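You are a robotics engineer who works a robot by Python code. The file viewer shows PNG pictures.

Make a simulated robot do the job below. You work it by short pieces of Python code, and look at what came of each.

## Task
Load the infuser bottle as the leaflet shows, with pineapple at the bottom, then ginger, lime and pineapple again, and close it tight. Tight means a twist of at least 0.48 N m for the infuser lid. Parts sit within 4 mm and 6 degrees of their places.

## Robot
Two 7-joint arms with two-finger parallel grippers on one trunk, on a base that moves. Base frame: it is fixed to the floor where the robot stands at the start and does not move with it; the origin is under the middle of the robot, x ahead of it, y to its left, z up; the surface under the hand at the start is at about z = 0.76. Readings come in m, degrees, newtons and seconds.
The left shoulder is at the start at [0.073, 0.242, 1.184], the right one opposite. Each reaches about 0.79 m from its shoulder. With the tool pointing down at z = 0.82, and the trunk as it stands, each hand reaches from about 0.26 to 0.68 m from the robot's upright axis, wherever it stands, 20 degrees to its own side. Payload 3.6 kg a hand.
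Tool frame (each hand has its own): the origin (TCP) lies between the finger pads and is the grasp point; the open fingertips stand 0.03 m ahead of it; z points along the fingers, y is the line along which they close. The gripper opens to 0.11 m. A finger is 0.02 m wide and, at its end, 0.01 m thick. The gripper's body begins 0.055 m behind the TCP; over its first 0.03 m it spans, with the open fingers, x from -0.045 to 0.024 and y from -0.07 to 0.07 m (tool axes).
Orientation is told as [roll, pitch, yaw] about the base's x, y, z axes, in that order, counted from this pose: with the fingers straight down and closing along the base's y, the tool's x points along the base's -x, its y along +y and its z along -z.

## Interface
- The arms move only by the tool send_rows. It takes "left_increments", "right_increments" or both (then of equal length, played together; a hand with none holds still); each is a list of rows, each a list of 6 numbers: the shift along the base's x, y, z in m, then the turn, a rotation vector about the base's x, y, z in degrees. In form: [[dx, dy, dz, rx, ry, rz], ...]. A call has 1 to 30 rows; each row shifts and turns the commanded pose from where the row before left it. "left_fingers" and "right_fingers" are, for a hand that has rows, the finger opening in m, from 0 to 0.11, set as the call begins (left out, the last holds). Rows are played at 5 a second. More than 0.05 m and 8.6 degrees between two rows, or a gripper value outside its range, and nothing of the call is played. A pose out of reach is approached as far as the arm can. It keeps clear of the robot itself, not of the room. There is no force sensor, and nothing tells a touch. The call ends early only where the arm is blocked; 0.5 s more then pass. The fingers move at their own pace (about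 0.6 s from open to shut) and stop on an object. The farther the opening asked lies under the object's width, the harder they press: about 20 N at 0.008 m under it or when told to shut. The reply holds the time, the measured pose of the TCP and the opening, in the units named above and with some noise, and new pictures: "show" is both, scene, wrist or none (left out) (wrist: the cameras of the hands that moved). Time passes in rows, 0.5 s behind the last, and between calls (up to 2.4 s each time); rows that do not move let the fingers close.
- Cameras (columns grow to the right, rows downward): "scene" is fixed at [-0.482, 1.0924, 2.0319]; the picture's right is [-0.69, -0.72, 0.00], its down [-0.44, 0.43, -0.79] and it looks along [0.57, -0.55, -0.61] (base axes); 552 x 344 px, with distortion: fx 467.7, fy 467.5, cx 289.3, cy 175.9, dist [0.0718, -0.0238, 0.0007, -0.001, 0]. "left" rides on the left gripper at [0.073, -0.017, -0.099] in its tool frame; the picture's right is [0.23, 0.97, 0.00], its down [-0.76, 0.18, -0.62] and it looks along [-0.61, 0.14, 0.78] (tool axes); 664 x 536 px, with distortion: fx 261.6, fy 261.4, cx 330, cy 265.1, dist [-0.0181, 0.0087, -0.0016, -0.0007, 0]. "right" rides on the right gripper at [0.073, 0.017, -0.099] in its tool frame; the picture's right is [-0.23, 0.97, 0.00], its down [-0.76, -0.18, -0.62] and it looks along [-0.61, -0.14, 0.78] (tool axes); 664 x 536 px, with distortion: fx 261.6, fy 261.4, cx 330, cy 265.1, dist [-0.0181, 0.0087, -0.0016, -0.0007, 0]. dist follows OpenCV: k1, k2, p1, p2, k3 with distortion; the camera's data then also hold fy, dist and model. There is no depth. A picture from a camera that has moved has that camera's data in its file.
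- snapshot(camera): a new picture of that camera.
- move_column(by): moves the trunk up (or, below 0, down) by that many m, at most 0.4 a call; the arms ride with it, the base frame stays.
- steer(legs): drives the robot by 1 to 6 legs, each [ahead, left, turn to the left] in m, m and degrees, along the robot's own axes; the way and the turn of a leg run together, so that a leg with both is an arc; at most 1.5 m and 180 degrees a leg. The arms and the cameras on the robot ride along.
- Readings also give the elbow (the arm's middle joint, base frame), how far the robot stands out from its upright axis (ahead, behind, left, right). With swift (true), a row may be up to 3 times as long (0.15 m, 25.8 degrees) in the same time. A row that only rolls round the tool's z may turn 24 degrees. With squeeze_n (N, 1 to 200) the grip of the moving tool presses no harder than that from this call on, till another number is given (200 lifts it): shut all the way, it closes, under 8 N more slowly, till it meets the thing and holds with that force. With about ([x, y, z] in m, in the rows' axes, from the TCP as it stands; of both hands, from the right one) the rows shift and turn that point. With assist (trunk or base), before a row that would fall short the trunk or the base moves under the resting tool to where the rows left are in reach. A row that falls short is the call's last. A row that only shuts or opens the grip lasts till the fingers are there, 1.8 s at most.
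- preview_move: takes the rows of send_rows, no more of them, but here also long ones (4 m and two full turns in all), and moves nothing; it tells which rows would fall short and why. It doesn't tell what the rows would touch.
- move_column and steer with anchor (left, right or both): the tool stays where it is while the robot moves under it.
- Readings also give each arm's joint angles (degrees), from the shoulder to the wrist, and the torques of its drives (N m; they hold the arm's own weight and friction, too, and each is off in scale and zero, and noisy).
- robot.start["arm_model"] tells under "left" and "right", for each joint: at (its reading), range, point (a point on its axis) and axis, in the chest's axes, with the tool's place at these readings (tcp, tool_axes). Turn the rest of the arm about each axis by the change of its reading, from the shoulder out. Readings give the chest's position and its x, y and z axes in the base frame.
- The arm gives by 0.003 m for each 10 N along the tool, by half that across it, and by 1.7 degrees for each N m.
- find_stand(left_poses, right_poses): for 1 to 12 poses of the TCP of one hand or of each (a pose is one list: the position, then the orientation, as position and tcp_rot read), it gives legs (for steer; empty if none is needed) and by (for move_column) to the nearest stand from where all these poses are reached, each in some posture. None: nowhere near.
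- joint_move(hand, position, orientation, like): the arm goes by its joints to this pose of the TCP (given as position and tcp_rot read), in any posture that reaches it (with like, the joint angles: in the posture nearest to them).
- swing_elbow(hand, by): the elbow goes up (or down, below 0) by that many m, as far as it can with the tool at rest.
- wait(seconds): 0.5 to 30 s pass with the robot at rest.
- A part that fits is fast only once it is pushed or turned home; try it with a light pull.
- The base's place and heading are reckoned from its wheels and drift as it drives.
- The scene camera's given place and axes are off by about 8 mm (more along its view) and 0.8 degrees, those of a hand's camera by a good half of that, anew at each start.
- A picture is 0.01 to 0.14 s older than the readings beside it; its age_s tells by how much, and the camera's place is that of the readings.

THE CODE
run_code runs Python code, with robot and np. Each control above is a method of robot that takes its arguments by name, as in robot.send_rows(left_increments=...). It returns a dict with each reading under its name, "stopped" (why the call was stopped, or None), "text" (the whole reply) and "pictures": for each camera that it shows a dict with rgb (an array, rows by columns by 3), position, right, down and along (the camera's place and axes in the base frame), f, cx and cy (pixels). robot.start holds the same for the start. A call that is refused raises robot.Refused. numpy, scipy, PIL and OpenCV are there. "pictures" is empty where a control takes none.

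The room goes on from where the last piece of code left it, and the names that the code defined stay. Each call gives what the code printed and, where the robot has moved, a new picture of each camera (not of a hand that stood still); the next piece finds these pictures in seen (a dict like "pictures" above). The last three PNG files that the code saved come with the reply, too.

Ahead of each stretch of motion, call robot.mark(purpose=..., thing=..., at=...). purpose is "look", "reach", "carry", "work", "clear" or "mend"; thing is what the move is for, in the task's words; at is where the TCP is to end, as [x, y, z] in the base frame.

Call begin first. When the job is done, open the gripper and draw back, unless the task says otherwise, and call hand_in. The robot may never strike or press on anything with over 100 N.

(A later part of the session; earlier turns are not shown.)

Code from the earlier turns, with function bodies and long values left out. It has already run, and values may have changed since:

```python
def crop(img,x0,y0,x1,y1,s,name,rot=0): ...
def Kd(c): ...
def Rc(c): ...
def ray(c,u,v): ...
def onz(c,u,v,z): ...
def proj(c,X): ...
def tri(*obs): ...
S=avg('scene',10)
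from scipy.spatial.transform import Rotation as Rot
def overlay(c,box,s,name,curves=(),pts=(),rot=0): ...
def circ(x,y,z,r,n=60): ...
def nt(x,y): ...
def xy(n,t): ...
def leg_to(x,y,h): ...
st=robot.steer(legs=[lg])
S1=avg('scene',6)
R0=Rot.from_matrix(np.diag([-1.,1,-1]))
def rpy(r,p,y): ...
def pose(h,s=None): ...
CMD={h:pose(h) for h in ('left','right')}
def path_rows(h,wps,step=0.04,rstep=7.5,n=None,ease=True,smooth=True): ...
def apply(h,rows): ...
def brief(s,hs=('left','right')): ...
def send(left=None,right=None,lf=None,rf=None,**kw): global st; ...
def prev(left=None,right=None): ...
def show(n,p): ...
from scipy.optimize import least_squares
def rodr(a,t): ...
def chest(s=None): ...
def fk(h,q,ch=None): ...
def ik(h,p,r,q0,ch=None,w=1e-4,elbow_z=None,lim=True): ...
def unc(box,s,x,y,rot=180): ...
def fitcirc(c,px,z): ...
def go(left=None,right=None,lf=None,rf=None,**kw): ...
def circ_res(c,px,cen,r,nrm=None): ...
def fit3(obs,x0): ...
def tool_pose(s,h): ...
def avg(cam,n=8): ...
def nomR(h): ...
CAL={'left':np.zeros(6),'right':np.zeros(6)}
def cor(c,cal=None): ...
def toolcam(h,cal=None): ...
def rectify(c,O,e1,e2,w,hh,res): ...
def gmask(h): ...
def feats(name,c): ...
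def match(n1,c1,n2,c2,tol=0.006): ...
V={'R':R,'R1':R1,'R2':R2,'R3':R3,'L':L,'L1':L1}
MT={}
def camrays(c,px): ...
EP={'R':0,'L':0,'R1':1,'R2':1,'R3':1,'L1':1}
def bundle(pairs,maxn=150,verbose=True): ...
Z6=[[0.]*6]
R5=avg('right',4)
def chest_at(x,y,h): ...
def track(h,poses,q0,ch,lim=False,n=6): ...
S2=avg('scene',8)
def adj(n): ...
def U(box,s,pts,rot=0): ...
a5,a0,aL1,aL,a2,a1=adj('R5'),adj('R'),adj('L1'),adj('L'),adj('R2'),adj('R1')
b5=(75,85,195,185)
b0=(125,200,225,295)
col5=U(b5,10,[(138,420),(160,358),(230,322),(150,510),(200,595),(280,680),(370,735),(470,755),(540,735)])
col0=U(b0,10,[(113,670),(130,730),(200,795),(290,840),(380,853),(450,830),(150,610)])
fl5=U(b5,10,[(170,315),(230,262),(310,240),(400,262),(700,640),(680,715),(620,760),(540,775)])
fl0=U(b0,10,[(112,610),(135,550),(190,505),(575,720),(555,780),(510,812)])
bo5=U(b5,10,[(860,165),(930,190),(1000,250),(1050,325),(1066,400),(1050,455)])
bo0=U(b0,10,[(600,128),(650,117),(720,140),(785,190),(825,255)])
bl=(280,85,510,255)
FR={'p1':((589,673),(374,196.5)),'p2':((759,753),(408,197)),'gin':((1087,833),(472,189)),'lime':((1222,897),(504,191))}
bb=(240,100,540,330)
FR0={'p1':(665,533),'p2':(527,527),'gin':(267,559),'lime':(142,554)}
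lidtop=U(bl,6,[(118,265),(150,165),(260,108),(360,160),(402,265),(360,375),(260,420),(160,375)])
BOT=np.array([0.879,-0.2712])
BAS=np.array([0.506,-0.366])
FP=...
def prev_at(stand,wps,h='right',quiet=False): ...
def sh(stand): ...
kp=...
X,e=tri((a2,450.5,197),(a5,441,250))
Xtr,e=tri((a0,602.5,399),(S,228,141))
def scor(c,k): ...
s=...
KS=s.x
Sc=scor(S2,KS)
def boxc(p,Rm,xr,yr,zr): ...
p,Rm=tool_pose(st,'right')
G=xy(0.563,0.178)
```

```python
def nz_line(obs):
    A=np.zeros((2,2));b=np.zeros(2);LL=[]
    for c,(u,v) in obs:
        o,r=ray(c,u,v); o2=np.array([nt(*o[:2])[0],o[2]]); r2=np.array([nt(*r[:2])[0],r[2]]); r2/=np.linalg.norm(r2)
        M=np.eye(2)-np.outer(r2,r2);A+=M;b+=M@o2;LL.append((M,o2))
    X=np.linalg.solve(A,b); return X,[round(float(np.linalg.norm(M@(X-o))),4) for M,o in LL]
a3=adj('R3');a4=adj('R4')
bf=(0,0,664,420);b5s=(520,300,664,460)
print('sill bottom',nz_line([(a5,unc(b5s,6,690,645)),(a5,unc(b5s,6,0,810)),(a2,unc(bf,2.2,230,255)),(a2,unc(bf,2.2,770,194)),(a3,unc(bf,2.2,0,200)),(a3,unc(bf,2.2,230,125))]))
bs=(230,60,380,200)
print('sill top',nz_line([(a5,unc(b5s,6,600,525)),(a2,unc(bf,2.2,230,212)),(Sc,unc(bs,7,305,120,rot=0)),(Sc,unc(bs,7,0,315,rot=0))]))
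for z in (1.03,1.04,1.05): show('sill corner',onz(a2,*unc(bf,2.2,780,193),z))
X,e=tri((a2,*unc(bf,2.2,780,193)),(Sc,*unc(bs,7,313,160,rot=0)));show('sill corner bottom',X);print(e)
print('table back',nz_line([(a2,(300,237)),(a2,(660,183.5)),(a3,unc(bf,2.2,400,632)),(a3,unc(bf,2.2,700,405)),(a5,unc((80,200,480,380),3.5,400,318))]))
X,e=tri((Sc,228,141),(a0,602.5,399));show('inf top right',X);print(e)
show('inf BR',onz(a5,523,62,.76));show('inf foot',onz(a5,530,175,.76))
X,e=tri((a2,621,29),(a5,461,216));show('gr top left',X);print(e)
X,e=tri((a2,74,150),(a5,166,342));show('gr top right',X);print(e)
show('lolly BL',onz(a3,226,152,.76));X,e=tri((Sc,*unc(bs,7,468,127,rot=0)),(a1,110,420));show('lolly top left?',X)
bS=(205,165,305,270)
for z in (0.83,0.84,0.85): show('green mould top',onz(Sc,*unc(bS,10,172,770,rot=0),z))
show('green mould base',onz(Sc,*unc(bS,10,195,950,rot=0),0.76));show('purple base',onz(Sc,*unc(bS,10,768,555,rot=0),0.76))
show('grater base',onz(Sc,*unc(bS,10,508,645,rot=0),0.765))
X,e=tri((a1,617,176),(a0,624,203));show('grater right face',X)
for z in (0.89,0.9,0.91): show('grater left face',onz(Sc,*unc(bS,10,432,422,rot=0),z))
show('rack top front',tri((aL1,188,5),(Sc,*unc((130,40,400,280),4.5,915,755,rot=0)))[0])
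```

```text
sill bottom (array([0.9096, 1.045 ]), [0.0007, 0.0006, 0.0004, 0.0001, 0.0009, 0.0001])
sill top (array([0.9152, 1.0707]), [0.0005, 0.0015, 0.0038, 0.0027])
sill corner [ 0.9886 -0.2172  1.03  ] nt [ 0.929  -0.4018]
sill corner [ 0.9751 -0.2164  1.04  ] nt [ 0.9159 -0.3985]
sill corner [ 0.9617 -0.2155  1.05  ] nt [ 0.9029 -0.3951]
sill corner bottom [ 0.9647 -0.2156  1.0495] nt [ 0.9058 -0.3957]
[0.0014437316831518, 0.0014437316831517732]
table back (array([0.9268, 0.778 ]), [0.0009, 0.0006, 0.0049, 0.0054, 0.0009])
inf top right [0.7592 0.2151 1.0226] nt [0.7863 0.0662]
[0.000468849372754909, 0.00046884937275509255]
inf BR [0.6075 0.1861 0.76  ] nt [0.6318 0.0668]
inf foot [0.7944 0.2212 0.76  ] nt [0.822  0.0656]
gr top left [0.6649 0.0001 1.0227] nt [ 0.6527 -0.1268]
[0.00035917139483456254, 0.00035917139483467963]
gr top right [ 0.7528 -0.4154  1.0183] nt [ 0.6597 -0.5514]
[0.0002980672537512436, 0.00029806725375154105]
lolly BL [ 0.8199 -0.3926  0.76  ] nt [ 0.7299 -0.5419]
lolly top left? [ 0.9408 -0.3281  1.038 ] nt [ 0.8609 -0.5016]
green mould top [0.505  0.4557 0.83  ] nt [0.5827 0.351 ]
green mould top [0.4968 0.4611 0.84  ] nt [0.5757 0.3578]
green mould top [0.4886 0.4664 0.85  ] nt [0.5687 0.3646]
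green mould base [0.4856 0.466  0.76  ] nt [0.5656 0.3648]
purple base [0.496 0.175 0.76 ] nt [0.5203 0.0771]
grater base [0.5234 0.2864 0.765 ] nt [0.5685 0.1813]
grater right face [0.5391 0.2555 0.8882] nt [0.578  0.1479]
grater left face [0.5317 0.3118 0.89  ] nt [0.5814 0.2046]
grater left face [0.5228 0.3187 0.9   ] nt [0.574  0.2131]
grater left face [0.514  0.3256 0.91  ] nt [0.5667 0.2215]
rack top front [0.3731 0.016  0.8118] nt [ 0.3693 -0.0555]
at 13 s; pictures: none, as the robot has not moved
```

```python
RT=Rot.from_euler('z',-11,degrees=True).as_matrix()
def sd_box(Q,lo,hi):
    c=(np.array(lo)+hi)/2;hh=(np.array(hi)-lo)/2; d=np.abs(Q-c)-hh
    return np.linalg.norm(np.maximum(d,0),axis=1)+np.minimum(d.max(1),0)
def sd_cyl(Q,n,t,r,z0,z1):
    d=np.c_[np.hypot(Q[:,0]-n,Q[:,1]-t)-r,np.abs(Q[:,2]-(z0+z1)/2)-(z1-z0)/2]
    return np.linalg.norm(np.maximum(d,0),axis=1)+np.minimum(d.max(1),0)
def sd_leaf(Q,n0,t0,t1):
    a=np.array([0.155,0.262]);Ln=np.linalg.norm(a);a/=Ln; d=np.c_[Q[:,0]-n0,Q[:,2]-0.76]
    return sd_box(np.c_[d@a,Q[:,1],d@[a[1],-a[0]]],[0,t0,-0.001],[Ln,t1,0.006])
OBS={'table':lambda Q:sd_box(Q,[0.333,-1,0.72],[0.95,1,0.76]),'wall':lambda Q:0.94-Q[:,0],
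 'sill':lambda Q:sd_box(Q,[0.906,-0.397,1.045],[1.1,1.5,1.075]),
 'grleaf':lambda Q:sd_leaf(Q,0.502,-0.552,-0.127),'infleaf':lambda Q:sd_leaf(Q,0.632,0.066,0.49),'lolleaf':lambda Q:sd_leaf(Q,0.73,-0.967,-0.542),
 'infstrut':lambda Q:sd_box(Q,[0.75,0.125,0.76],[0.81,0.43,0.96]),
 'grater':lambda Q:np.min([sd_cyl(Q,0.569,0.181,0.058,0.76,0.785),sd_cyl(Q,0.572,0.181,0.023,0.76,1.0),sd_cyl(Q[:,[0,2,1]],0.573,0.898,0.031,0.143,0.222)],0),
 'gmould':lambda Q:sd_cyl(Q,0.566,0.365,0.024,0.76,0.852),'pmould':lambda Q:sd_cyl(Q,0.52,0.077,0.024,0.76,0.852),
 'rack':lambda Q:sd_box(Q,[0.36,-0.086,0.76],[0.66,0.025,0.815]),'drum':lambda Q:sd_cyl(Q,0.434,-0.274,0.03,0.76,0.862),
 'lid':lambda Q:sd_cyl(Q,0.4238,0.1267,0.036,0.76,0.812),'basket':lambda Q:sd_cyl(Q,*nt(*BAS),0.031,0.76,0.897),
 'bottle':lambda Q:sd_cyl(Q,*nt(*BOT),0.037,0.76,0.94),'rings':lambda Q:sd_box(Q,[0.34,0.57,0.76],[0.9,1,0.79]),'bluegin':lambda Q:sd_cyl(Q,0.876,-0.13,0.018,0.76,0.802)}
for k in FP: OBS[k]=(lambda c: (lambda Q:sd_cyl(Q,c[0],c[1],0.0195,0.76,0.784)))(nt(*FP[k]))
def grid(xr,yr,zr): return np.array([[x,y,z] for x in xr for y in yr for z in zr])
def hand_pts(op=0.06):
    ls=np.linspace
    parts={'body':(np.r_[grid(ls(-0.04,0.024,5),ls(-0.058,0.058,9),ls(-0.105,-0.055,4)),grid([-0.012,0.012],[-op/2-0.016,op/2+0.016],[-0.055,-0.07])],0),
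     'fing':(np.r_[grid([-0.01,0.01],[-op/2-0.01,-op/2,op/2,op/2+0.01],ls(0.005,0.03,3)),grid([-0.01,0.01],[-op/2-0.016,-op/2,op/2,op/2+0.016],ls(-0.05,0.0,4))],0),
     'cam':(np.array([[0.079,0.017,-0.108]]),0.027),'flange':(grid([0],[0],[-0.125,-0.15]),0.04),'wrist':(np.array([[0,0,-0.19]]),0.058)}
    return parts
def clear(p,r,op=0.06,q=None,ch=None,held=None,skip=(),top=4):
    Rm=(r*R0).as_matrix(); parts={k:(np.array(p)+X@Rm.T,rad) for k,(X,rad) in hand_pts(op).items()}
    if held is not None: parts['held']=(np.array(p)+np.array(held[0])@Rm.T,held[1])
    if q is not None:
        pts=fk('right',q,ch)[2]; a=np.linspace(0,1,10)[:,None]
        parts['fore']=(pts[3]+(pts[5]-pts[3])*a,0.045);parts['upper']=(pts[1]+(pts[3]-pts[1])*a,0.055)
    out=[]
    for k,(X,rad) in parts.items():
        Q=X@RT.T
        for o,f in OBS.items():
            if o in skip or (k,o) in skip or (k,o)==('fing','table'): continue
            out.append((round(float(f(Q).min()-rad),3),k,o))
    return sorted(out)[:top]
def tcp_for(c,r,ahead): return np.array(c,float)-(r*R0).apply([0,0,ahead])
for k in FP:
    for pit in (0,-15,-28):
        for yaw in (-20,11,55,80,101):
            r=rpy(0,pit,yaw); p=tcp_for([*FP[k],0.779],r,0.022)
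            c=clear(p,r,0.056,skip=(k,),top=1)
            print(k,pit,yaw,c,end=' | ')
        print()
```

```text
p1 0 -20 [(0.006, 'fing', 'p2')] | p1 0 11 [(0.005, 'fing', 'p2')] | p1 0 55 [(0.008, 'body', 'grater')] | p1 0 80 [(0.01, 'body', 'grater')] | p1 0 101 [(0.008, 'body', 'grater')] | 
p1 -15 -20 [(0.005, 'fing', 'p2')] | p1 -15 11 [(0.005, 'fing', 'p2')] | p1 -15 55 [(0.012, 'body', 'grater')] | p1 -15 80 [(0.01, 'body', 'grater')] | p1 -15 101 [(0.002, 'body', 'grater')] | 
p1 -28 -20 [(0.005, 'fing', 'p2')] | p1 -28 11 [(0.004, 'fing', 'p2')] | p1 -28 55 [(0.012, 'fing', 'p2')] | p1 -28 80 [(0.012, 'body', 'grater')] | p1 -28 101 [(0.002, 'body', 'grater')] | 
p2 0 -20 [(0.006, 'body', 'gmould')] | p2 0 11 [(0.005, 'fing', 'p1')] | p2 0 55 [(0.014, 'fing', 'p1')] | p2 0 80 [(0.013, 'body', 'gmould')] | p2 0 101 [(0.005, 'body', 'gmould')] | 
p2 -15 -20 [(0.004, 'fing', 'p1')] | p2 -15 11 [(0.004, 'fing', 'p1')] | p2 -15 55 [(0.013, 'fing', 'p1')] | p2 -15 80 [(0.026, 'fing', 'p1')] | p2 -15 101 [(0.02, 'body', 'gmould')] | 
p2 -28 -20 [(0.004, 'fing', 'p1')] | p2 -28 11 [(0.004, 'fing', 'p1')] | p2 -28 55 [(0.009, 'fing', 'p1')] | p2 -28 80 [(0.022, 'fing', 'p1')] | p2 -28 101 [(0.013, 'body', 'grater')] | 
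gin 0 -20 [(-0.0, 'fing', 'lime')] | gin 0 11 [(-0.002, 'fing', 'lime')] | gin 0 55 [(0.007, 'fing', 'lime')] | gin 0 80 [(0.021, 'fing', 'lime')] | gin 0 101 [(0.031, 'fing', 'lime')] | 
gin -15 -20 [(-0.001, 'fing', 'lime')] | gin -15 11 [(-0.003, 'fing', 'lime')] | gin -15 55 [(0.005, 'fing', 'lime')] | gin -15 80 [(0.019, 'fing', 'lime')] | gin -15 101 [(0.023, 'body', 'gmould')] | 
gin -28 -20 [(-0.001, 'fing', 'lime')] | gin -28 11 [(-0.004, 'fing', 'lime')] | gin -28 55 [(0.004, 'fing', 'lime')] | gin -28 80 [(0.018, 'fing', 'lime')] | gin -28 101 [(0.021, 'body', 'gmould')] | 
lime 0 -20 [(-0.0, 'fing', 'gin')] | lime 0 11 [(-0.002, 'fing', 'gin')] | lime 0 55 [(0.007, 'fing', 'gin')] | lime 0 80 [(0.021, 'fing', 'gin')] | lime 0 101 [(0.031, 'fing', 'gin')] | 
lime -15 -20 [(-0.002, 'fing', 'gin')] | lime -15 11 [(-0.002, 'fing', 'gin')] | lime -15 55 [(0.006, 'fing', 'gin')] | lime -15 80 [(0.019, 'fing', 'gin')] | lime -15 101 [(0.029, 'fing', 'gin')] | 
lime -28 -20 [(-0.002, 'fing', 'gin')] | lime -28 11 [(-0.003, 'fing', 'gin')] | lime -28 55 [(0.005, 'fing', 'gin')] | lime -28 80 [(0.015, 'fing', 'gin')] | lime -28 101 [(0.026, 'fing', 'gin')] |
at 13 s; pictures: none, as the robot has not moved
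```

```python
def seq(pit,yb,fy,k):
    rb=rpy(0,pit,yb); rf=rpy(0,pit,fy); pf=tcp_for([*FP[k],0.779],rf,0.022); pb=tcp_for([*BOT,0.955],rb,0.022)
    return [([*xy(0.62,-0.25),1.2],rpy(0,0,-30)),([*BOT,1.115],rpy(0,0,-50)),([*BOT,0.975],rpy(0,0,-50)),([*xy(0.78,-0.41),1.08],rpy(0,-5,-45)),([*xy(0.62,-0.2),1.11],rpy(0,pit/2,-10)),([*xy(0.52,0.15),1.08],rpy(0,pit,40)),
      (pf+[0,0,0.1],rf),(pf,rf),(pf+[0,0,0.1],rf),([*xy(0.52,0.15),1.08],rpy(0,pit,40)),([*xy(0.62,-0.2),1.11],rpy(0,pit,0)),(pb+[0,0,0.1],rb),(pb,rb)]
import re
for hrel,n0,t0 in [(40,0.135,0.0),(50,0.12,-0.02),(60,0.11,-0.04)]:
    stand=(*xy(n0,t0),11+hrel); print('==',hrel,nt(*sh(stand)[:2]))
    for pit,yb,fy,k in [(-25,-30,50,'p1'),(-25,-30,80,'lime')]:
        print(k,prev_at(stand,seq(pit,yb,fy,k),quiet=True)[:330])
```

```text
== 40 [ 0.3444 -0.1394]
p1 right hand would fall short: row 1, 2, 3, 4, 5, 6, 7, 8, 9, 10, 11, 12, 13 (row 1: joint 1, 6 at its end (1 is at the shoulder); short by 0.148 m and 19.0 degrees; another posture of the arm reaches the last pose; with assist the robot looks for a place from which the rows are in reach)
lime right hand would fall short: row 1, 2, 3, 4, 5, 6, 7, 11, 12, 13 (row 1: joint 1, 6 at its end (1 is at the shoulder); short by 0.148 m and 19.0 degrees; another posture of the arm reaches the last pose; with assist the robot looks for a place from which the rows are in reach)
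== 50 [ 0.3504 -0.1209]
p1 right hand would fall short: row 1, 2, 3, 4, 5, 6, 7, 8, 9, 10, 11, 12, 13 (row 1: joint 1, 6 at its end (1 is at the shoulder); short by 0.207 m and 27.0 degrees; another posture of the arm reaches the last pose; with assist the robot looks for a place from which the rows are in reach)
lime right hand would fall short: row 1, 2, 3, 4, 5, 6, 7, 11, 12, 13 (row 1: joint 1, 6 at its end (1 is at the shoulder); short by 0.207 m and 27.0 degrees; another posture of the arm reaches the last pose; with assist the robot looks for a place from which the rows are in reach)
== 60 [ 0.3544 -0.0994]
p1 right hand would fall short: row 1, 2, 3, 4, 5, 6, 7, 8, 9, 10, 11, 12 (row 1: joint 1, 6 at its end (1 is at the shoulder); short by 0.259 m and 35.0 degrees; another posture of the arm reaches the last pose; with assist the robot looks for a place from which the rows are in reach)
lime right hand would fall short: row 1, 2, 3, 4, 5, 6, 7, 11, 12, 13 (row 1: joint 1, 6 at its end (1 is at the shoulder); short by 0.259 m and 35.0 degrees; another posture of the arm reaches the last pose; with assist the robot looks for a place from which the rows are in reach)
at 13 s; pictures: scene
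```

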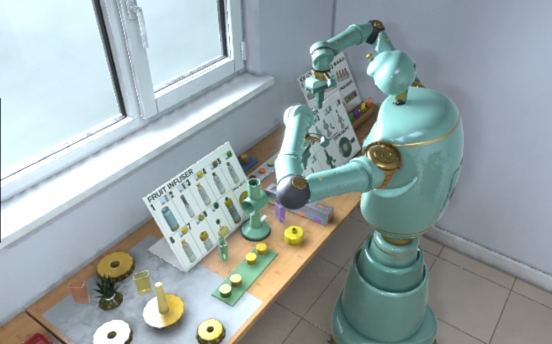

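```python
CMD['left']=pose('left')
def seq2(pit,yb,fy,k,zt=1.09):
    rb=rpy(0,pit,yb); rf=rpy(0,pit,fy); pf=tcp_for([*FP[k],0.779],rf,0.022); pb=tcp_for([*BOT,0.955],rb,0.022)
    out=[([*xy(0.50,0.15),1.03],rpy(0,pit,40)),(pf+[0,0,0.1],rf),(pf,rf),(pf+[0,0,0.1],rf),([*xy(0.50,0.15),1.05],rpy(0,pit,40)),([*xy(0.64,-0.15),zt],rpy(0,pit,5)),(pb+[0,0,0.09],rb),(pb,rb),(pb+[0,0,0.09],rb),([*xy(0.64,-0.15),zt],rpy(0,pit,5)),([*xy(0.50,0.15),1.05],rpy(0,pit,40)),(pf+[0,0,0.1],rf),(pf,rf)]
    return out
def shl(stand): return fk('left',st['left_joint angles'],chest_at(*stand))[2][1]
def short(t): return t.replace('(1 is at the shoulder)','').replace('; with assist the robot looks for a place from which the rows are in reach','')[:260]
for hrel,n0,t0 in [(-25,0.15,-0.30),(-35,0.14,-0.27)]:
    stand=(*xy(n0,t0),11+hrel); print('== LEFT',hrel,nt(*shl(stand)[:2]))
    for pit,yb,fy,k in [(-25,-20,50,'p1'),(-28,-20,85,'lime')]:
        print(k,short(prev_at(stand,seq2(pit,yb,fy,k),h='left',quiet=True)))
for hrel,n0,t0 in [(30,0.15,0.05),(38,0.14,0.03),(45,0.13,0.01)]:
    stand=(*xy(n0,t0),11+hrel); print('== RIGHT',hrel,nt(*sh(stand)[:2]))
    for pit,yb,fy,k in [(-25,-30,50,'p1'),(-28,-30,85,'lime')]:
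        print(k,short(prev_at(stand,seq2(pit,yb,fy,k),quiet=True)))
```

```text
== LEFT -25 [ 0.318  -0.1113]
p1 left hand would fall short: row 1, 2, 3, 4, 5, 6, 11, 12, 13 (row 1: joint 4 at its end ; short by 0.321 m and 50.0 degrees; another posture of the arm reaches the last pose)
lime left hand would fall short: row 1, 2, 3, 4, 5, 6, 11, 12, 13 (row 1: joint 4 at its end ; short by 0.321 m and 51.0 degrees; another posture of the arm reaches the last pose)
== LEFT -35 [ 0.3382 -0.1133]
p1 left hand would fall short: row 1, 2, 3, 4, 5, 6, 10, 11, 12, 13 (row 1: joint 4 at its end ; short by 0.368 m and 60.0 degrees; another posture of the arm reaches the last pose)
lime left hand would fall short: row 1, 2, 3, 4, 5, 6, 10, 11, 12, 13 (row 1: joint 4 at its end ; short by 0.369 m and 61.0 degrees; another posture of the arm reaches the last pose)
== RIGHT 30 [ 0.332  -0.1236]
p1 right hand would fall short: row 6, 7, 8, 9, 10, 11 (row 6: joint 4 at its end ; short by 0.308 m and 32.0 degrees; another posture of the arm reaches the last pose)
lime right hand would fall short: row 6, 7, 8, 9, 10, 11 (row 6: joint 4 at its end ; short by 0.322 m and 34.0 degrees; another posture of the arm reaches the last pose)
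== RIGHT 38 [ 0.3444 -0.1166]
p1 right hand would fall short: row 6, 7, 8, 9, 10, 11 (row 6: joint 4 at its end ; short by 0.327 m and 34.0 degrees; another posture of the arm reaches the last pose)
lime right hand would fall short: row 1, 5, 6, 7, 8, 9, 10, 11 (row 1: joint 4 at its end ; short by 0.007 m and 2.0 degrees; another posture of the arm reaches the last pose)
== RIGHT 45 [ 0.3507 -0.1106]
p1 right hand would fall short: row 1, 5, 6, 7, 8, 9, 10, 11 (row 1: joint 4 at its end ; short by 0.007 m and 2.0 degrees; another posture of the arm reaches the last pose)
lime right hand would fall short: row 1, 5, 6, 7, 8, 9, 10, 11 (row 1: joint 4 at its end ; short by 0.014 m and 3.0 degrees; another posture of the arm reaches the last pose)
at 13 s; pictures: scene
```

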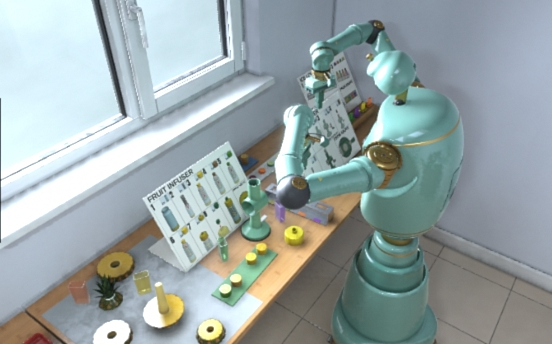

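```python
def polar(S_,p): d=np.array(p[:2])-S_[:2]; return np.hypot(*d),np.degrees(np.arctan2(d[1],d[0]))
def pol(S_,rad,az,z): return np.array([S_[0]+rad*np.cos(np.radians(az)),S_[1]+rad*np.sin(np.radians(az)),z])
def seq3(S_,pit,yb,fy,k,zt=1.09,rm=0.48,first=None):
    rb=rpy(0,pit,yb); rf=rpy(0,pit,fy); pf=tcp_for([*FP[k],0.779],rf,0.022); pb=tcp_for([*BOT,0.955],rb,0.022)
    (r0,a0_),(r1,a1_)=polar(S_,pf),polar(S_,pb)
    arc=[(pol(S_,rm,a0_+(a1_-a0_)*f,zt),rpy(0,pit,fy+(yb-fy)*f)) for f in (0.15,0.4,0.6,0.8)]
    A=[(pf+[0,0,0.12],rf),(pf,rf),(pf+[0,0,0.12],rf)]; Bq=[(pb+[0,0,0.09],rb),(pb,rb),(pb+[0,0,0.09],rb)]
    return (first or [])+A+arc+Bq+arc[::-1]+A[:2]
for hrel,n0,t0 in [(-25,0.15,-0.30),(-35,0.14,-0.27)]:
    stand=(*xy(n0,t0),11+hrel); S_=shl(stand); print('== LEFT',hrel,nt(*S_[:2]))
    for pit,yb,fy,k in [(-25,-20,50,'p1'),(-28,-20,85,'lime')]:
        print(k,short(prev_at(stand,seq3(S_,pit,yb,fy,k,first=[(pol(S_,0.45,10,1.09),rpy(0,-20,5)),(pol(S_,0.47,45,1.07),rpy(0,-25,40))]),h='left',quiet=True)))
for hrel,n0,t0 in [(30,0.15,0.05),(38,0.14,0.03),(45,0.13,0.01),(52,0.12,-0.02)]:
    stand=(*xy(n0,t0),11+hrel); S_=sh(stand); print('== RIGHT',hrel,nt(*S_[:2]))
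    for pit,yb,fy,k in [(-25,-30,50,'p1'),(-28,-30,85,'lime')]:
        print(k,short(prev_at(stand,seq3(S_,pit,yb,fy,k,first=[(pol(S_,0.48,70,1.09),rpy(0,-20,50))]),quiet=True)))
```

```text
== LEFT -25 [ 0.318  -0.1113]
p1 left hand would fall short: row 10, 11, 12 (row 10: joint 1, 2 at its end ; short by 0.032 m and 2.0 degrees; another posture of the arm reaches the last pose)
lime every row is in reach
== LEFT -35 [ 0.3382 -0.1133]
p1 left hand would fall short: row 6, 7, 8, 9, 10, 11, 12, 13, 14, 15, 16 (row 6: joint 2, 7 at its end ; short by 0.157 m and 7.0 degrees; another posture of the arm reaches the last pose)
lime left hand would fall short: row 6, 7, 8, 9, 10 (row 6: joint 2, 5 at its end ; short by 0.061 m and 4.0 degrees; another posture of the arm reaches the last pose)
== RIGHT 30 [ 0.332  -0.1236]
p1 every row is in reach
lime every row is in reach
== RIGHT 38 [ 0.3444 -0.1166]
p1 every row is in reach
lime every row is in reach
== RIGHT 45 [ 0.3507 -0.1106]
p1 every row is in reach
lime every row is in reach
== RIGHT 52 [ 0.3538 -0.1128]
p1 every row is in reach
lime every row is in reach
at 13 s; pictures: scene
```

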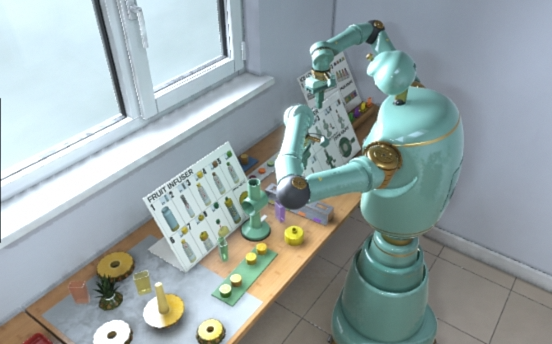

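```python
ST15=(*xy(0.11,-0.17),1.0)
print(short(prev_at(ST15,[([*BAS,1.0],rpy(0,0,-20)),([*BAS,0.919],rpy(0,0,-20)),([*BAS,1.0],rpy(0,0,-20)),([*xy(0.45,-0.44),1.13],rpy(0,0,-20))],quiet=True)))
ST2=(*xy(0.145,0.02),46.0); S_=sh(ST2); print(nt(*S_[:2]))
print(short(prev_at(ST2,[([*xy(0.564,0.03),1.13],rpy(0,0,25)),([*xy(0.72,-0.05),1.13],rpy(0,0,0)),([*xy(0.78,-0.22),1.13],rpy(0,0,-25)),([*BOT,1.115],rpy(0,0,-50)),([*BOT,0.975],rpy(0,0,-50)),([*BOT,0.945],rpy(0,0,-50)),([*BOT,0.945],rpy(0,0,-160)),([*BOT,0.945],rpy(0,0,-260)),([*BOT,0.945],rpy(0,0,-350))],quiet=True)))
print(leg_to(*ST15))
```

```text
every row is in reach
[ 0.3414 -0.1371]
right hand would fall short: row 4, 5 (row 4: joint 1, 7 at its end ; short by 0.158 m and 18.0 degrees; another posture of the arm reaches the last pose)
[-0.028144634593028305, 0.003426038277160974, -21.6]
at 13 s; pictures: scene
```

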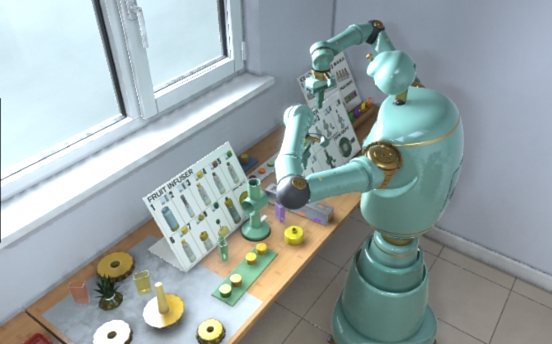

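```python
for hrel,n0,t0 in [(26,0.155,0.05),(30,0.15,0.04),(35,0.145,0.02)]:
  ST2=(*xy(n0,t0),11+hrel); S_=sh(ST2); print('==',hrel,nt(*S_[:2]),polar(S_,BOT),polar(S_,FP['lime']))
  for yb in (-50,-75,-100):
    print(yb,short(prev_at(ST2,[([*xy(0.564,0.0),1.13],rpy(0,0,10)),([*xy(0.72,-0.05),1.13],rpy(0,0,yb/3)),([*xy(0.78,-0.22),1.12],rpy(0,0,yb*0.7)),([*BOT,1.115],rpy(0,0,yb)),([*BOT,0.975],rpy(0,0,yb))],quiet=True)))
  print('lime',short(prev_at(ST2,seq3(S_,-28,-30,85,'lime',first=[(pol(S_,0.48,70,1.09),rpy(0,-20,50))]),quiet=True)))
```

```text
== 26 [ 0.3244 -0.1359] (np.float64(0.5706986146802556), np.float64(-20.48254474427731)) (np.float64(0.6257770281592548), np.float64(88.29505997383598))
-50 every row is in reach
-75 every row is in reach
-100 every row is in reach
lime right hand would fall short: row 5, 6 (row 5: the arm would meet the other arm; short by 0.267 m and 17.0 degrees; another posture of the arm reaches the last pose)
== 30 [ 0.332  -0.1336] (np.float64(0.5654720975483822), np.float64(-21.07850473006328)) (np.float64(0.6219386359664562), np.float64(88.92802052648699))
-50 every row is in reach
-75 every row is in reach
-100 every row is in reach
lime every row is in reach
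== 35 [ 0.3414 -0.1371] (np.float64(0.5556289899701387), np.float64(-21.291436124434664)) (np.float64(0.6234467945852935), np.float64(89.84332429056822))
-50 every row is in reach
-75 every row is in reach
-100 every row is in reach
lime every row is in reach
at 13 s; pictures: scene
```

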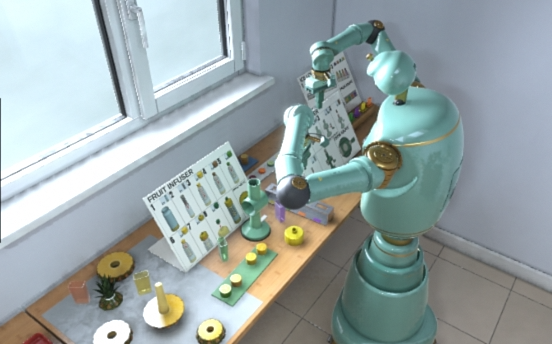

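```python
def drive(x,y,h):
    global st
    st=robot.steer(legs=[leg_to(x,y,h)])
    for k in CMD: CMD[k]=pose(k)
    print(st['robot x, y, heading'],st['stands out']); brief(st)
robot.mark(purpose='reach',thing='infuser basket',at=[0.506,-0.366,0.919])
drive(*ST15)
go(right=path_rows('right',[([BAS[0]-0.002,BAS[1],0.985],rpy(0,0,-20))]),rf=0.085)
R6=avg('right',6);V['R6']=R6;EP['R6']=2
overlay(cor(R6),(220,90,440,310),5,'a.png',[circ(*BAS,0.897,0.0247),circ(*BAS,0.884,0.031)],rot=180)
```

```text
[0.1329, -0.1413, 0.5] [0.463, 0.298, 0.57, 0.467]
t 14.5 stopped: None
left [0.4687, 0.1016, 1.0996] [-0.1, -0.1, 0.7] open 0.1102 | cmd [0.4687 0.1016 1.0996] [-0.1 -0.1  0.7]
   q [112.9, 62.6, -81.1, 135.4, 154.0, -124.6, 118.8] tau [10.1, -1.43, 5.29, -2.71, -0.07, 0.14, -0.07] elbow [0.3666, 0.3671, 1.227]
right [0.5421, -0.2725, 1.1502] [-0.1, 0.2, -27.0] open 0.0001 | cmd [ 0.5421 -0.2725  1.1502] [ -0.1   0.2 -27. ]
   q [137.3, 35.4, -106.0, 112.7, -90.6, 103.6, -113.1] tau [13.52, -1.31, 5.4, -2.44, 0.18, -0.08, -0.11] elbow [0.4304, -0.5398, 1.3466]
every row is in reach
t 16.2 stopped: None
right [0.5042, -0.3654, 0.9839] [0.2, 0.2, -20.1] open 0.0846 | cmd [ 0.504 -0.366  0.985] [  0.   0. -20.]
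   q [123.2, 55.4, -120.3, 133.5, -111.7, 87.6, -111.0] tau [12.14, -2.8, 5.79, 0.27, 0.29, -0.04, -0.04] elbow [0.4031, -0.6255, 1.2527]
at 16 s; pictures: scene, right, left, a.png
```

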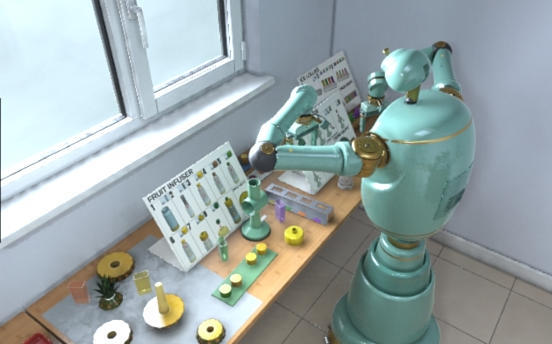

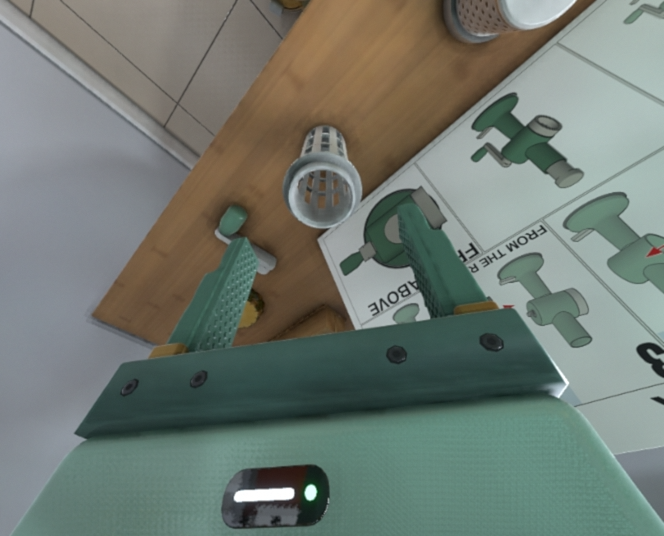

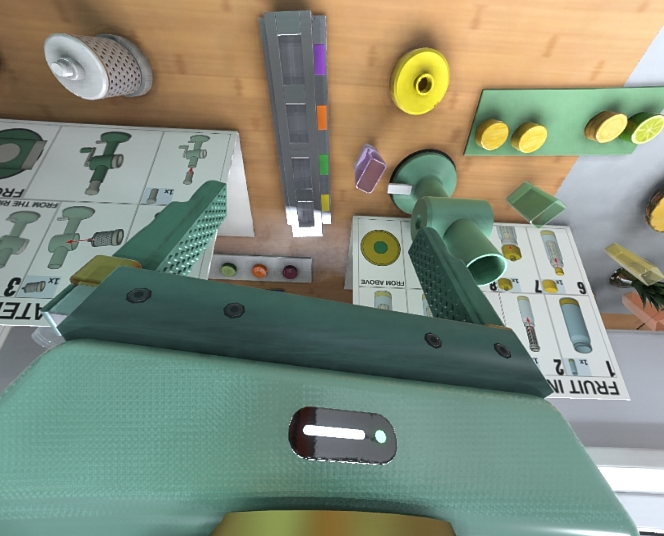

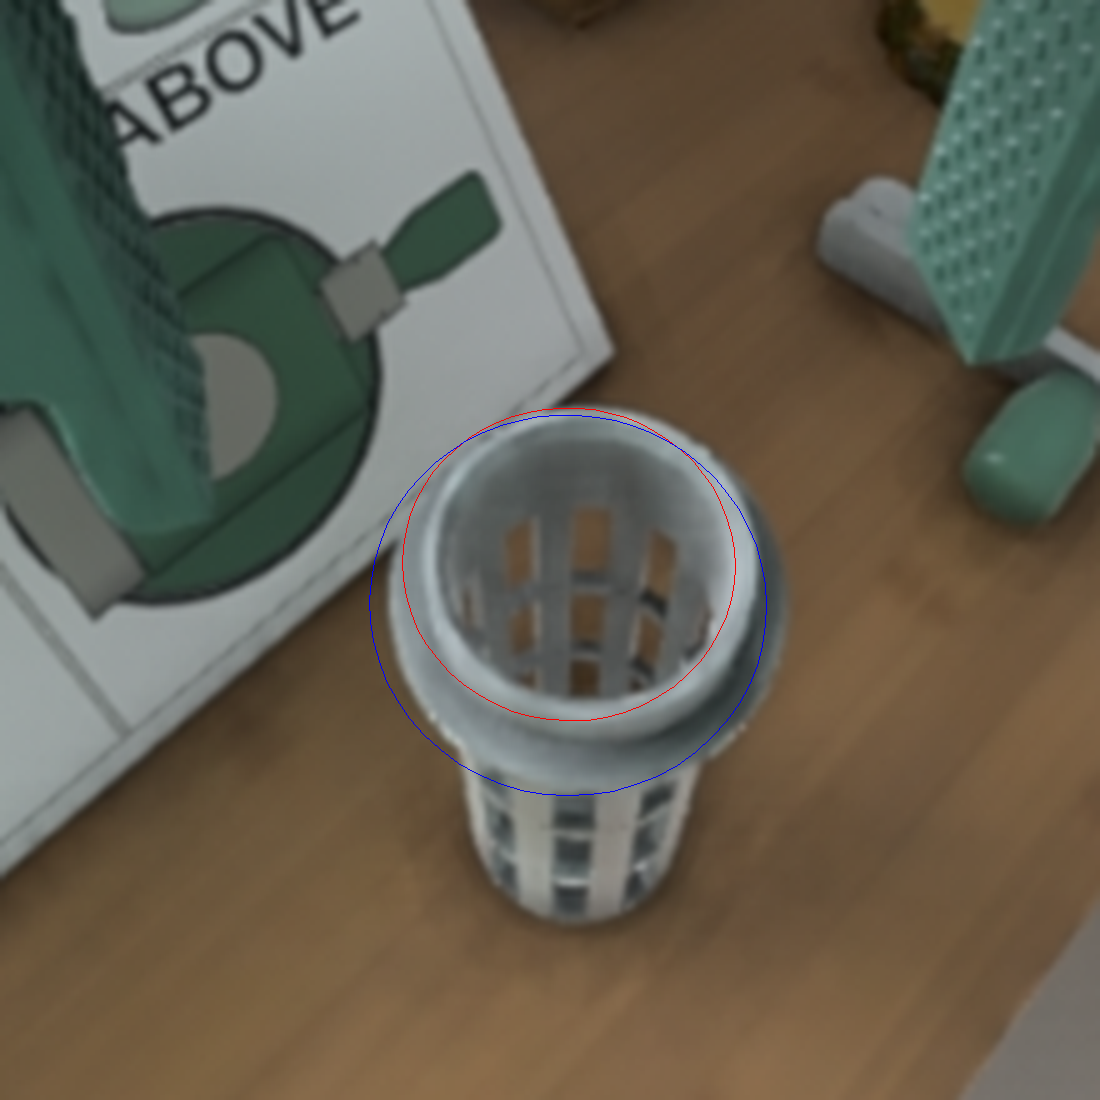

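```python
L6=avg('left',8);V['L6']=L6;EP['L6']=2
for a,b in [('R6','R5'),('R6','R1'),('R6','R'),('L6','L1'),('L6','L'),('L6','R1'),('L6','R6'),('L6','R5')]:
    MT[a,b]=match(a,V[a],b,V[b]); print(a,b,len(MT[a,b]),end='; ')
cal,dr,cams=bundle(list(MT),maxn=100); CAL.update({k:v.copy() for k,v in cal.items()})
b6=(220,90,440,310)
col6=U(b6,5,[(422,560),(450,470),(520,417),(590,404),(670,426),(735,490),(757,565)],180)
fl6=U(b6,5,[(388,600),(400,660),(440,735),(720,745),(770,675),(788,600),(770,520)],180)
bo6=U(b6,5,[(482,860),(520,905),(575,924),(630,908),(672,860)],180)
a6,a5,a0=adj('R6'),adj('R5'),adj('R')
xc,e=fit3([(a5,col5),(a0,col0),(a6,col6)],[0.506,-0.366,0.897,0.0247]);print('collar',xc,e)
xf,e=fit3([(a5,fl5),(a0,fl0),(a6,fl6)],[0.506,-0.366,0.884,0.031]);print('flange',xf,e)
for z in (0.757,0.76): print('bottom',z,fitcirc(a6,bo6,z),fitcirc(a5,bo5,z))
print('now frame',fitcirc(cor(R6),col6,xc[2]),fitcirc(cor(R6),fl6,xf[2]))
crop(L6['rgb'],480,215,640,405,7,'a.png',180)
crop(R6['rgb'],275,115,375,235,10,'b.png',180)
```

```text
R6 R5 288; R6 R1 372; R6 R 188; L6 L1 554; L6 L 601; L6 R1 578; L6 R6 216; L6 R5 544; left dt mm [ 3.7  3.8 -2.6] dr deg [ 0.04 -0.28 -0.11] sd [0.3 0.4 0.4] [0.12 0.1  0.07]
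right dt mm [ 3.5 -6.6 -1.6] dr deg [-0.34  0.35 -0.17] sd [0.3 0.3 0.4] [0.08 0.08 0.08]
drift {0: (array([ 0.001 , -0.0028]), np.float64(0.62)), 2: (array([-0.0011, -0.0036]), np.float64(0.59)), 1: (array([0., 0.]), np.float64(0.0))} rms 0.8824594248767038
collar [ 0.5066 -0.3666  0.8977  0.0247] 0.2928309930150177
flange [ 0.5069 -0.3668  0.8843  0.0312] 0.4636079860675245
bottom 0.757 (array([ 0.5069, -0.3671,  0.0244]), np.float64(0.00011834548177113227)) (array([ 0.5063, -0.3696,  0.0252]), np.float64(0.00035615782517924716))
bottom 0.76 (array([ 0.5063, -0.3666,  0.0242]), np.float64(0.00011724439080991467)) (array([ 0.5063, -0.3678,  0.025 ]), np.float64(0.0003539721199774873))
now frame (array([ 0.5045, -0.3686,  0.0248]), np.float64(0.0001682311925955693)) (array([ 0.505 , -0.369 ,  0.0313]), np.float64(0.0007021899384377431))
at 16 s; pictures: a.png, b.png
```

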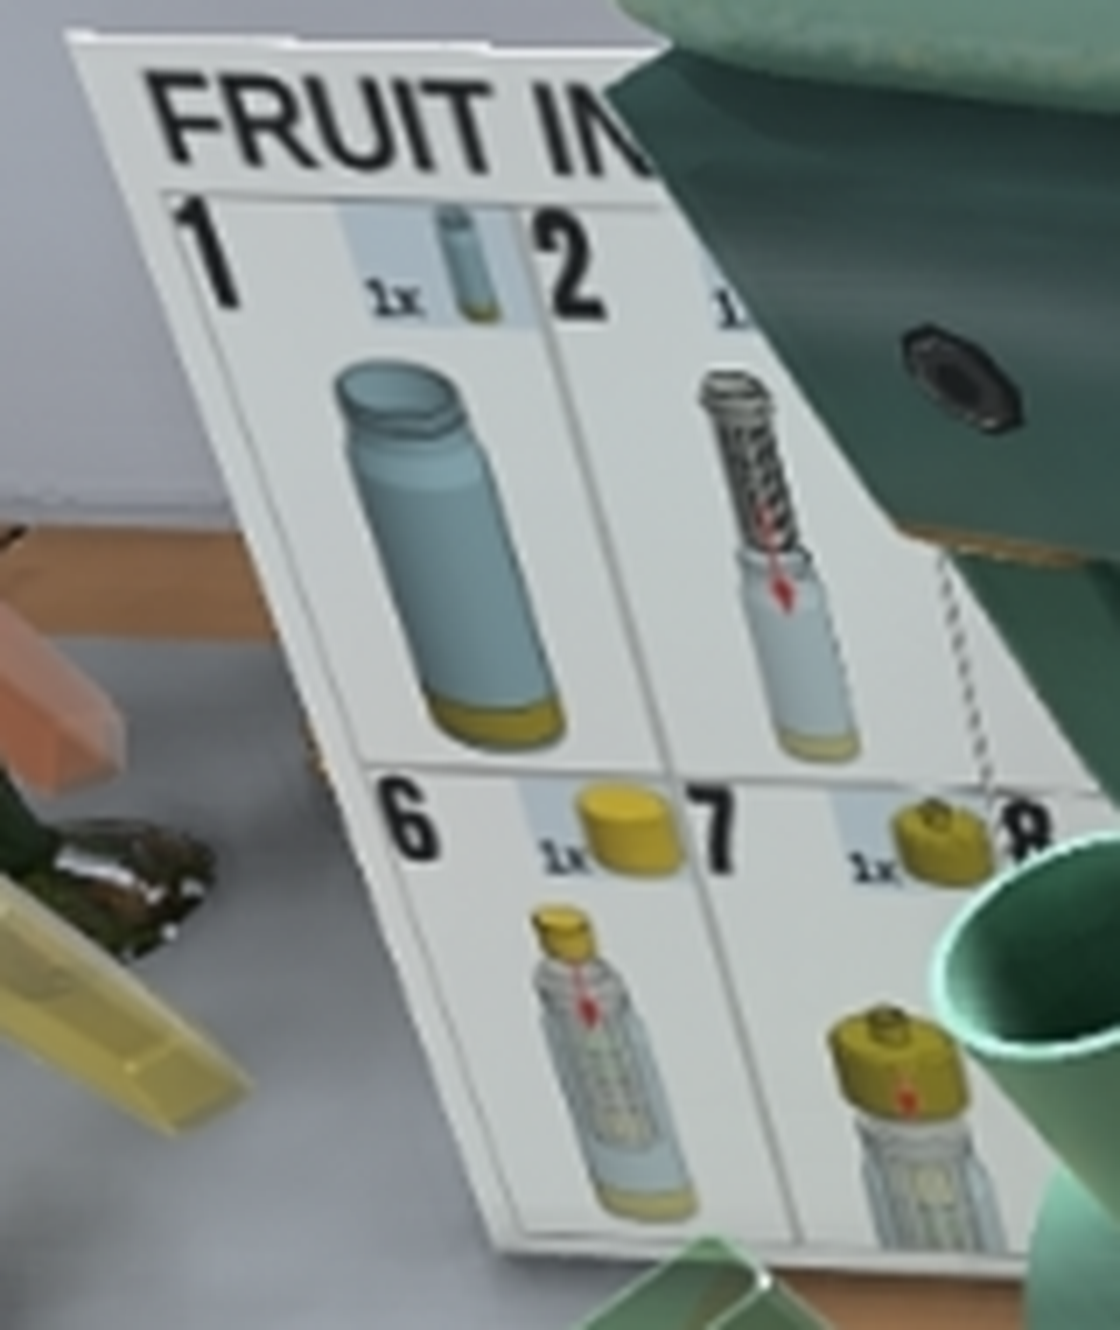

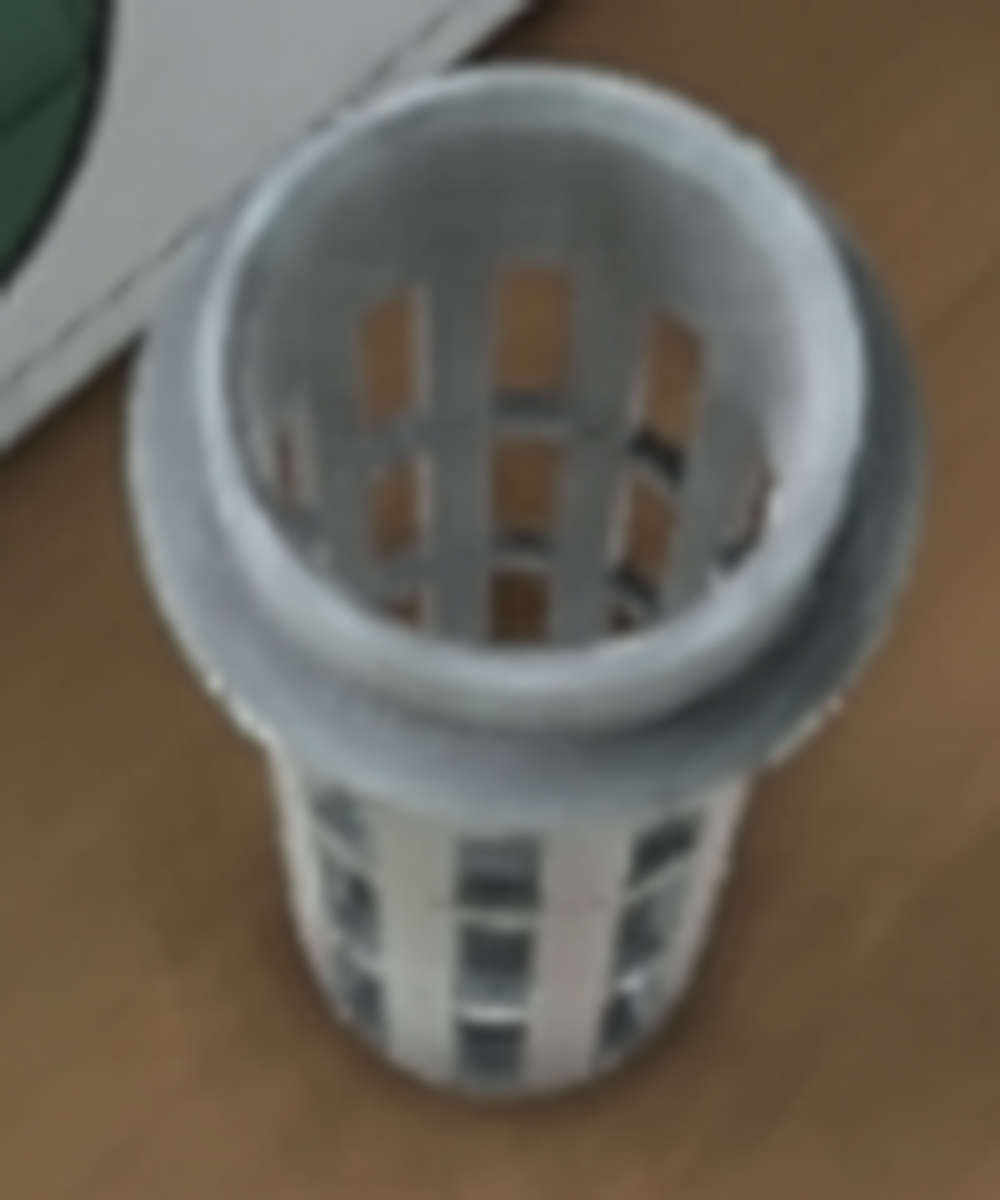

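```python
go(right=path_rows('right',[([0.5047,-0.3690,0.920],rpy(0,0,-20))],step=0.03),rf=0.075)
send(right=Z6,rf=0.0)
R7=avg('right',6)
crop(R7['rgb'],220,90,440,340,4.5,'a.png',180)
```

```text
every row is in reach
t 17.9 stopped: None
right [0.5053, -0.3694, 0.9186] [0.1, 0.2, -20.1] open 0.0748 | cmd [ 0.5047 -0.369   0.92  ] [  0.   0. -20.]
   q [114.0, 53.8, -124.9, 131.1, -120.2, 79.5, -105.9] tau [12.55, -0.88, 5.28, 1.36, 0.26, -0.07, -0.2] elbow [0.4138, -0.6193, 1.2252]
t 19.0 stopped: None
right [0.5055, -0.3695, 0.9183] [0.1, 0.2, -20.1] open 0.0472 | cmd [ 0.5047 -0.369   0.92  ] [  0.   0. -20.]
   q [113.9, 53.8, -124.9, 131.0, -120.2, 79.5, -106.0] tau [12.33, -0.85, 5.28, 1.56, 0.21, -0.21, -0.07] elbow [0.4167, -0.6188, 1.2245]
at 19 s; pictures: scene, right, a.png
```

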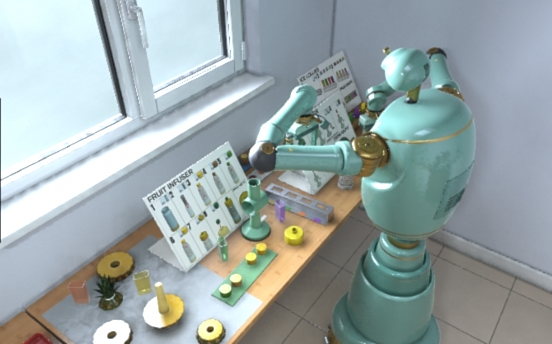

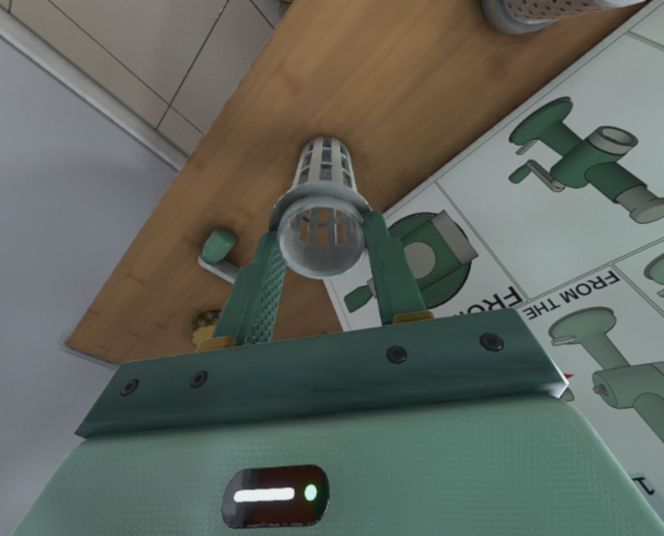

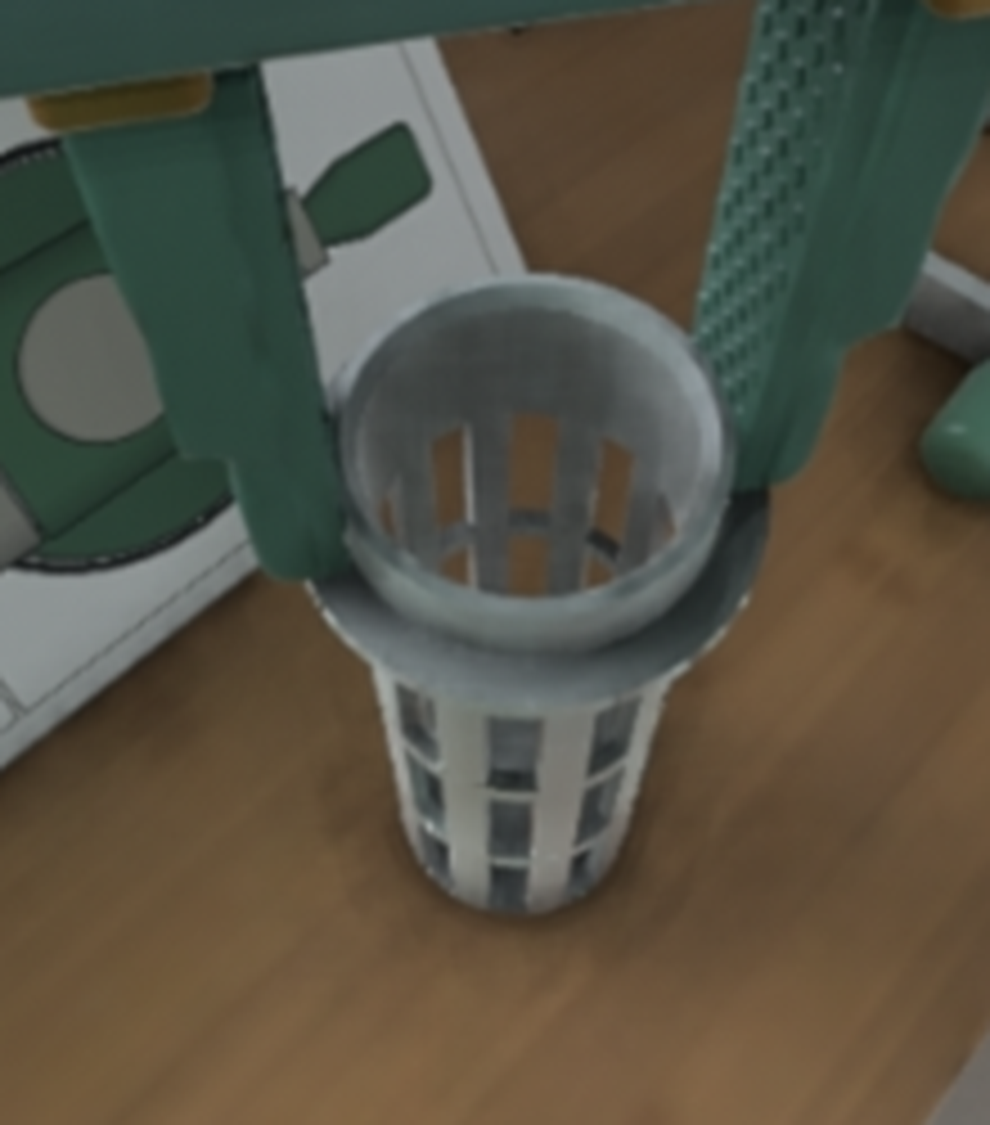

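```python
def rob(x,y,z,stand=None):
    x0,y0,h0=stand or st['robot x, y, heading']; a=np.radians(h0)
    return np.array([x0+x*np.cos(a)-y*np.sin(a),y0+x*np.sin(a)+y*np.cos(a),z])
ST2=(*xy(0.145,0.02),46.5)
HB=([[0,0,z] for z in np.linspace(0.03,0.14,6)],0.025)
x0,y0,h0=st['robot x, y, heading']; lg=leg_to(*ST2); print(lg)
pos=np.array([x0,y0]);hd=h0;m=[]
for i in range(20):
    a=np.radians(hd+lg[2]/40); pos=pos+np.array([[np.cos(a),-np.sin(a)],[np.sin(a),np.cos(a)]])@np.array(lg[:2])/20; hd+=lg[2]/20
    m.append((clear(rob(0.36,-0.225,1.14,(*pos,hd)),rpy(0,0,hd-25),held=HB,skip=('basket',),top=1)[0],round(nt(*pos)[0],3)))
print(min(m),max(b for a,b in m))
robot.mark(purpose='carry',thing='infuser basket',at=[0.879,-0.271,0.975])
rr=path_rows('right',[([0.5047,-0.369,0.98],None),(rob(0.36,-0.225,1.14),rpy(0,0,-25))],step=0.035)
ll=path_rows('left',[(rob(0.27,0.40,1.08),rpy(0,0,15))],n=len(rr))
go(left=ll,right=rr)
R8=avg('right',6)
crop(R8['rgb'],220,90,440,340,4.5,'a.png',180)
```

```text
[0.08246290563151705, 0.17543011928723184, 46.0]
((0.042, 'held', 'grleaf'), np.float64(0.148)) 0.149
every row is in reach
t 21.0 stopped: None
left [0.4, 0.2593, 1.0792] [-0.1, 0.5, 14.9] open 0.1102 | cmd [0.3995 0.261  1.08  ] [ 0.  0. 15.]
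   q [112.1, 101.5, -80.5, 138.9, 157.5, -136.3, 105.1] tau [3.78, -3.27, 4.98, -2.16, -0.05, -0.02, 0.01] elbow [0.17, 0.4119, 1.1774]
right [0.4941, -0.3628, 1.1405] [-0.1, 0.3, -24.7] open 0.0472 | cmd [ 0.4949 -0.3631  1.14  ] [  0.   0. -25.]
   q [145.2, 54.5, -111.7, 127.5, -93.3, 107.8, -121.5] tau [10.43, -4.31, 5.06, -2.35, 0.29, -0.15, -0.02] elbow [0.3631, -0.6207, 1.3234]
at 21 s; pictures: scene, right, left, a.png
```

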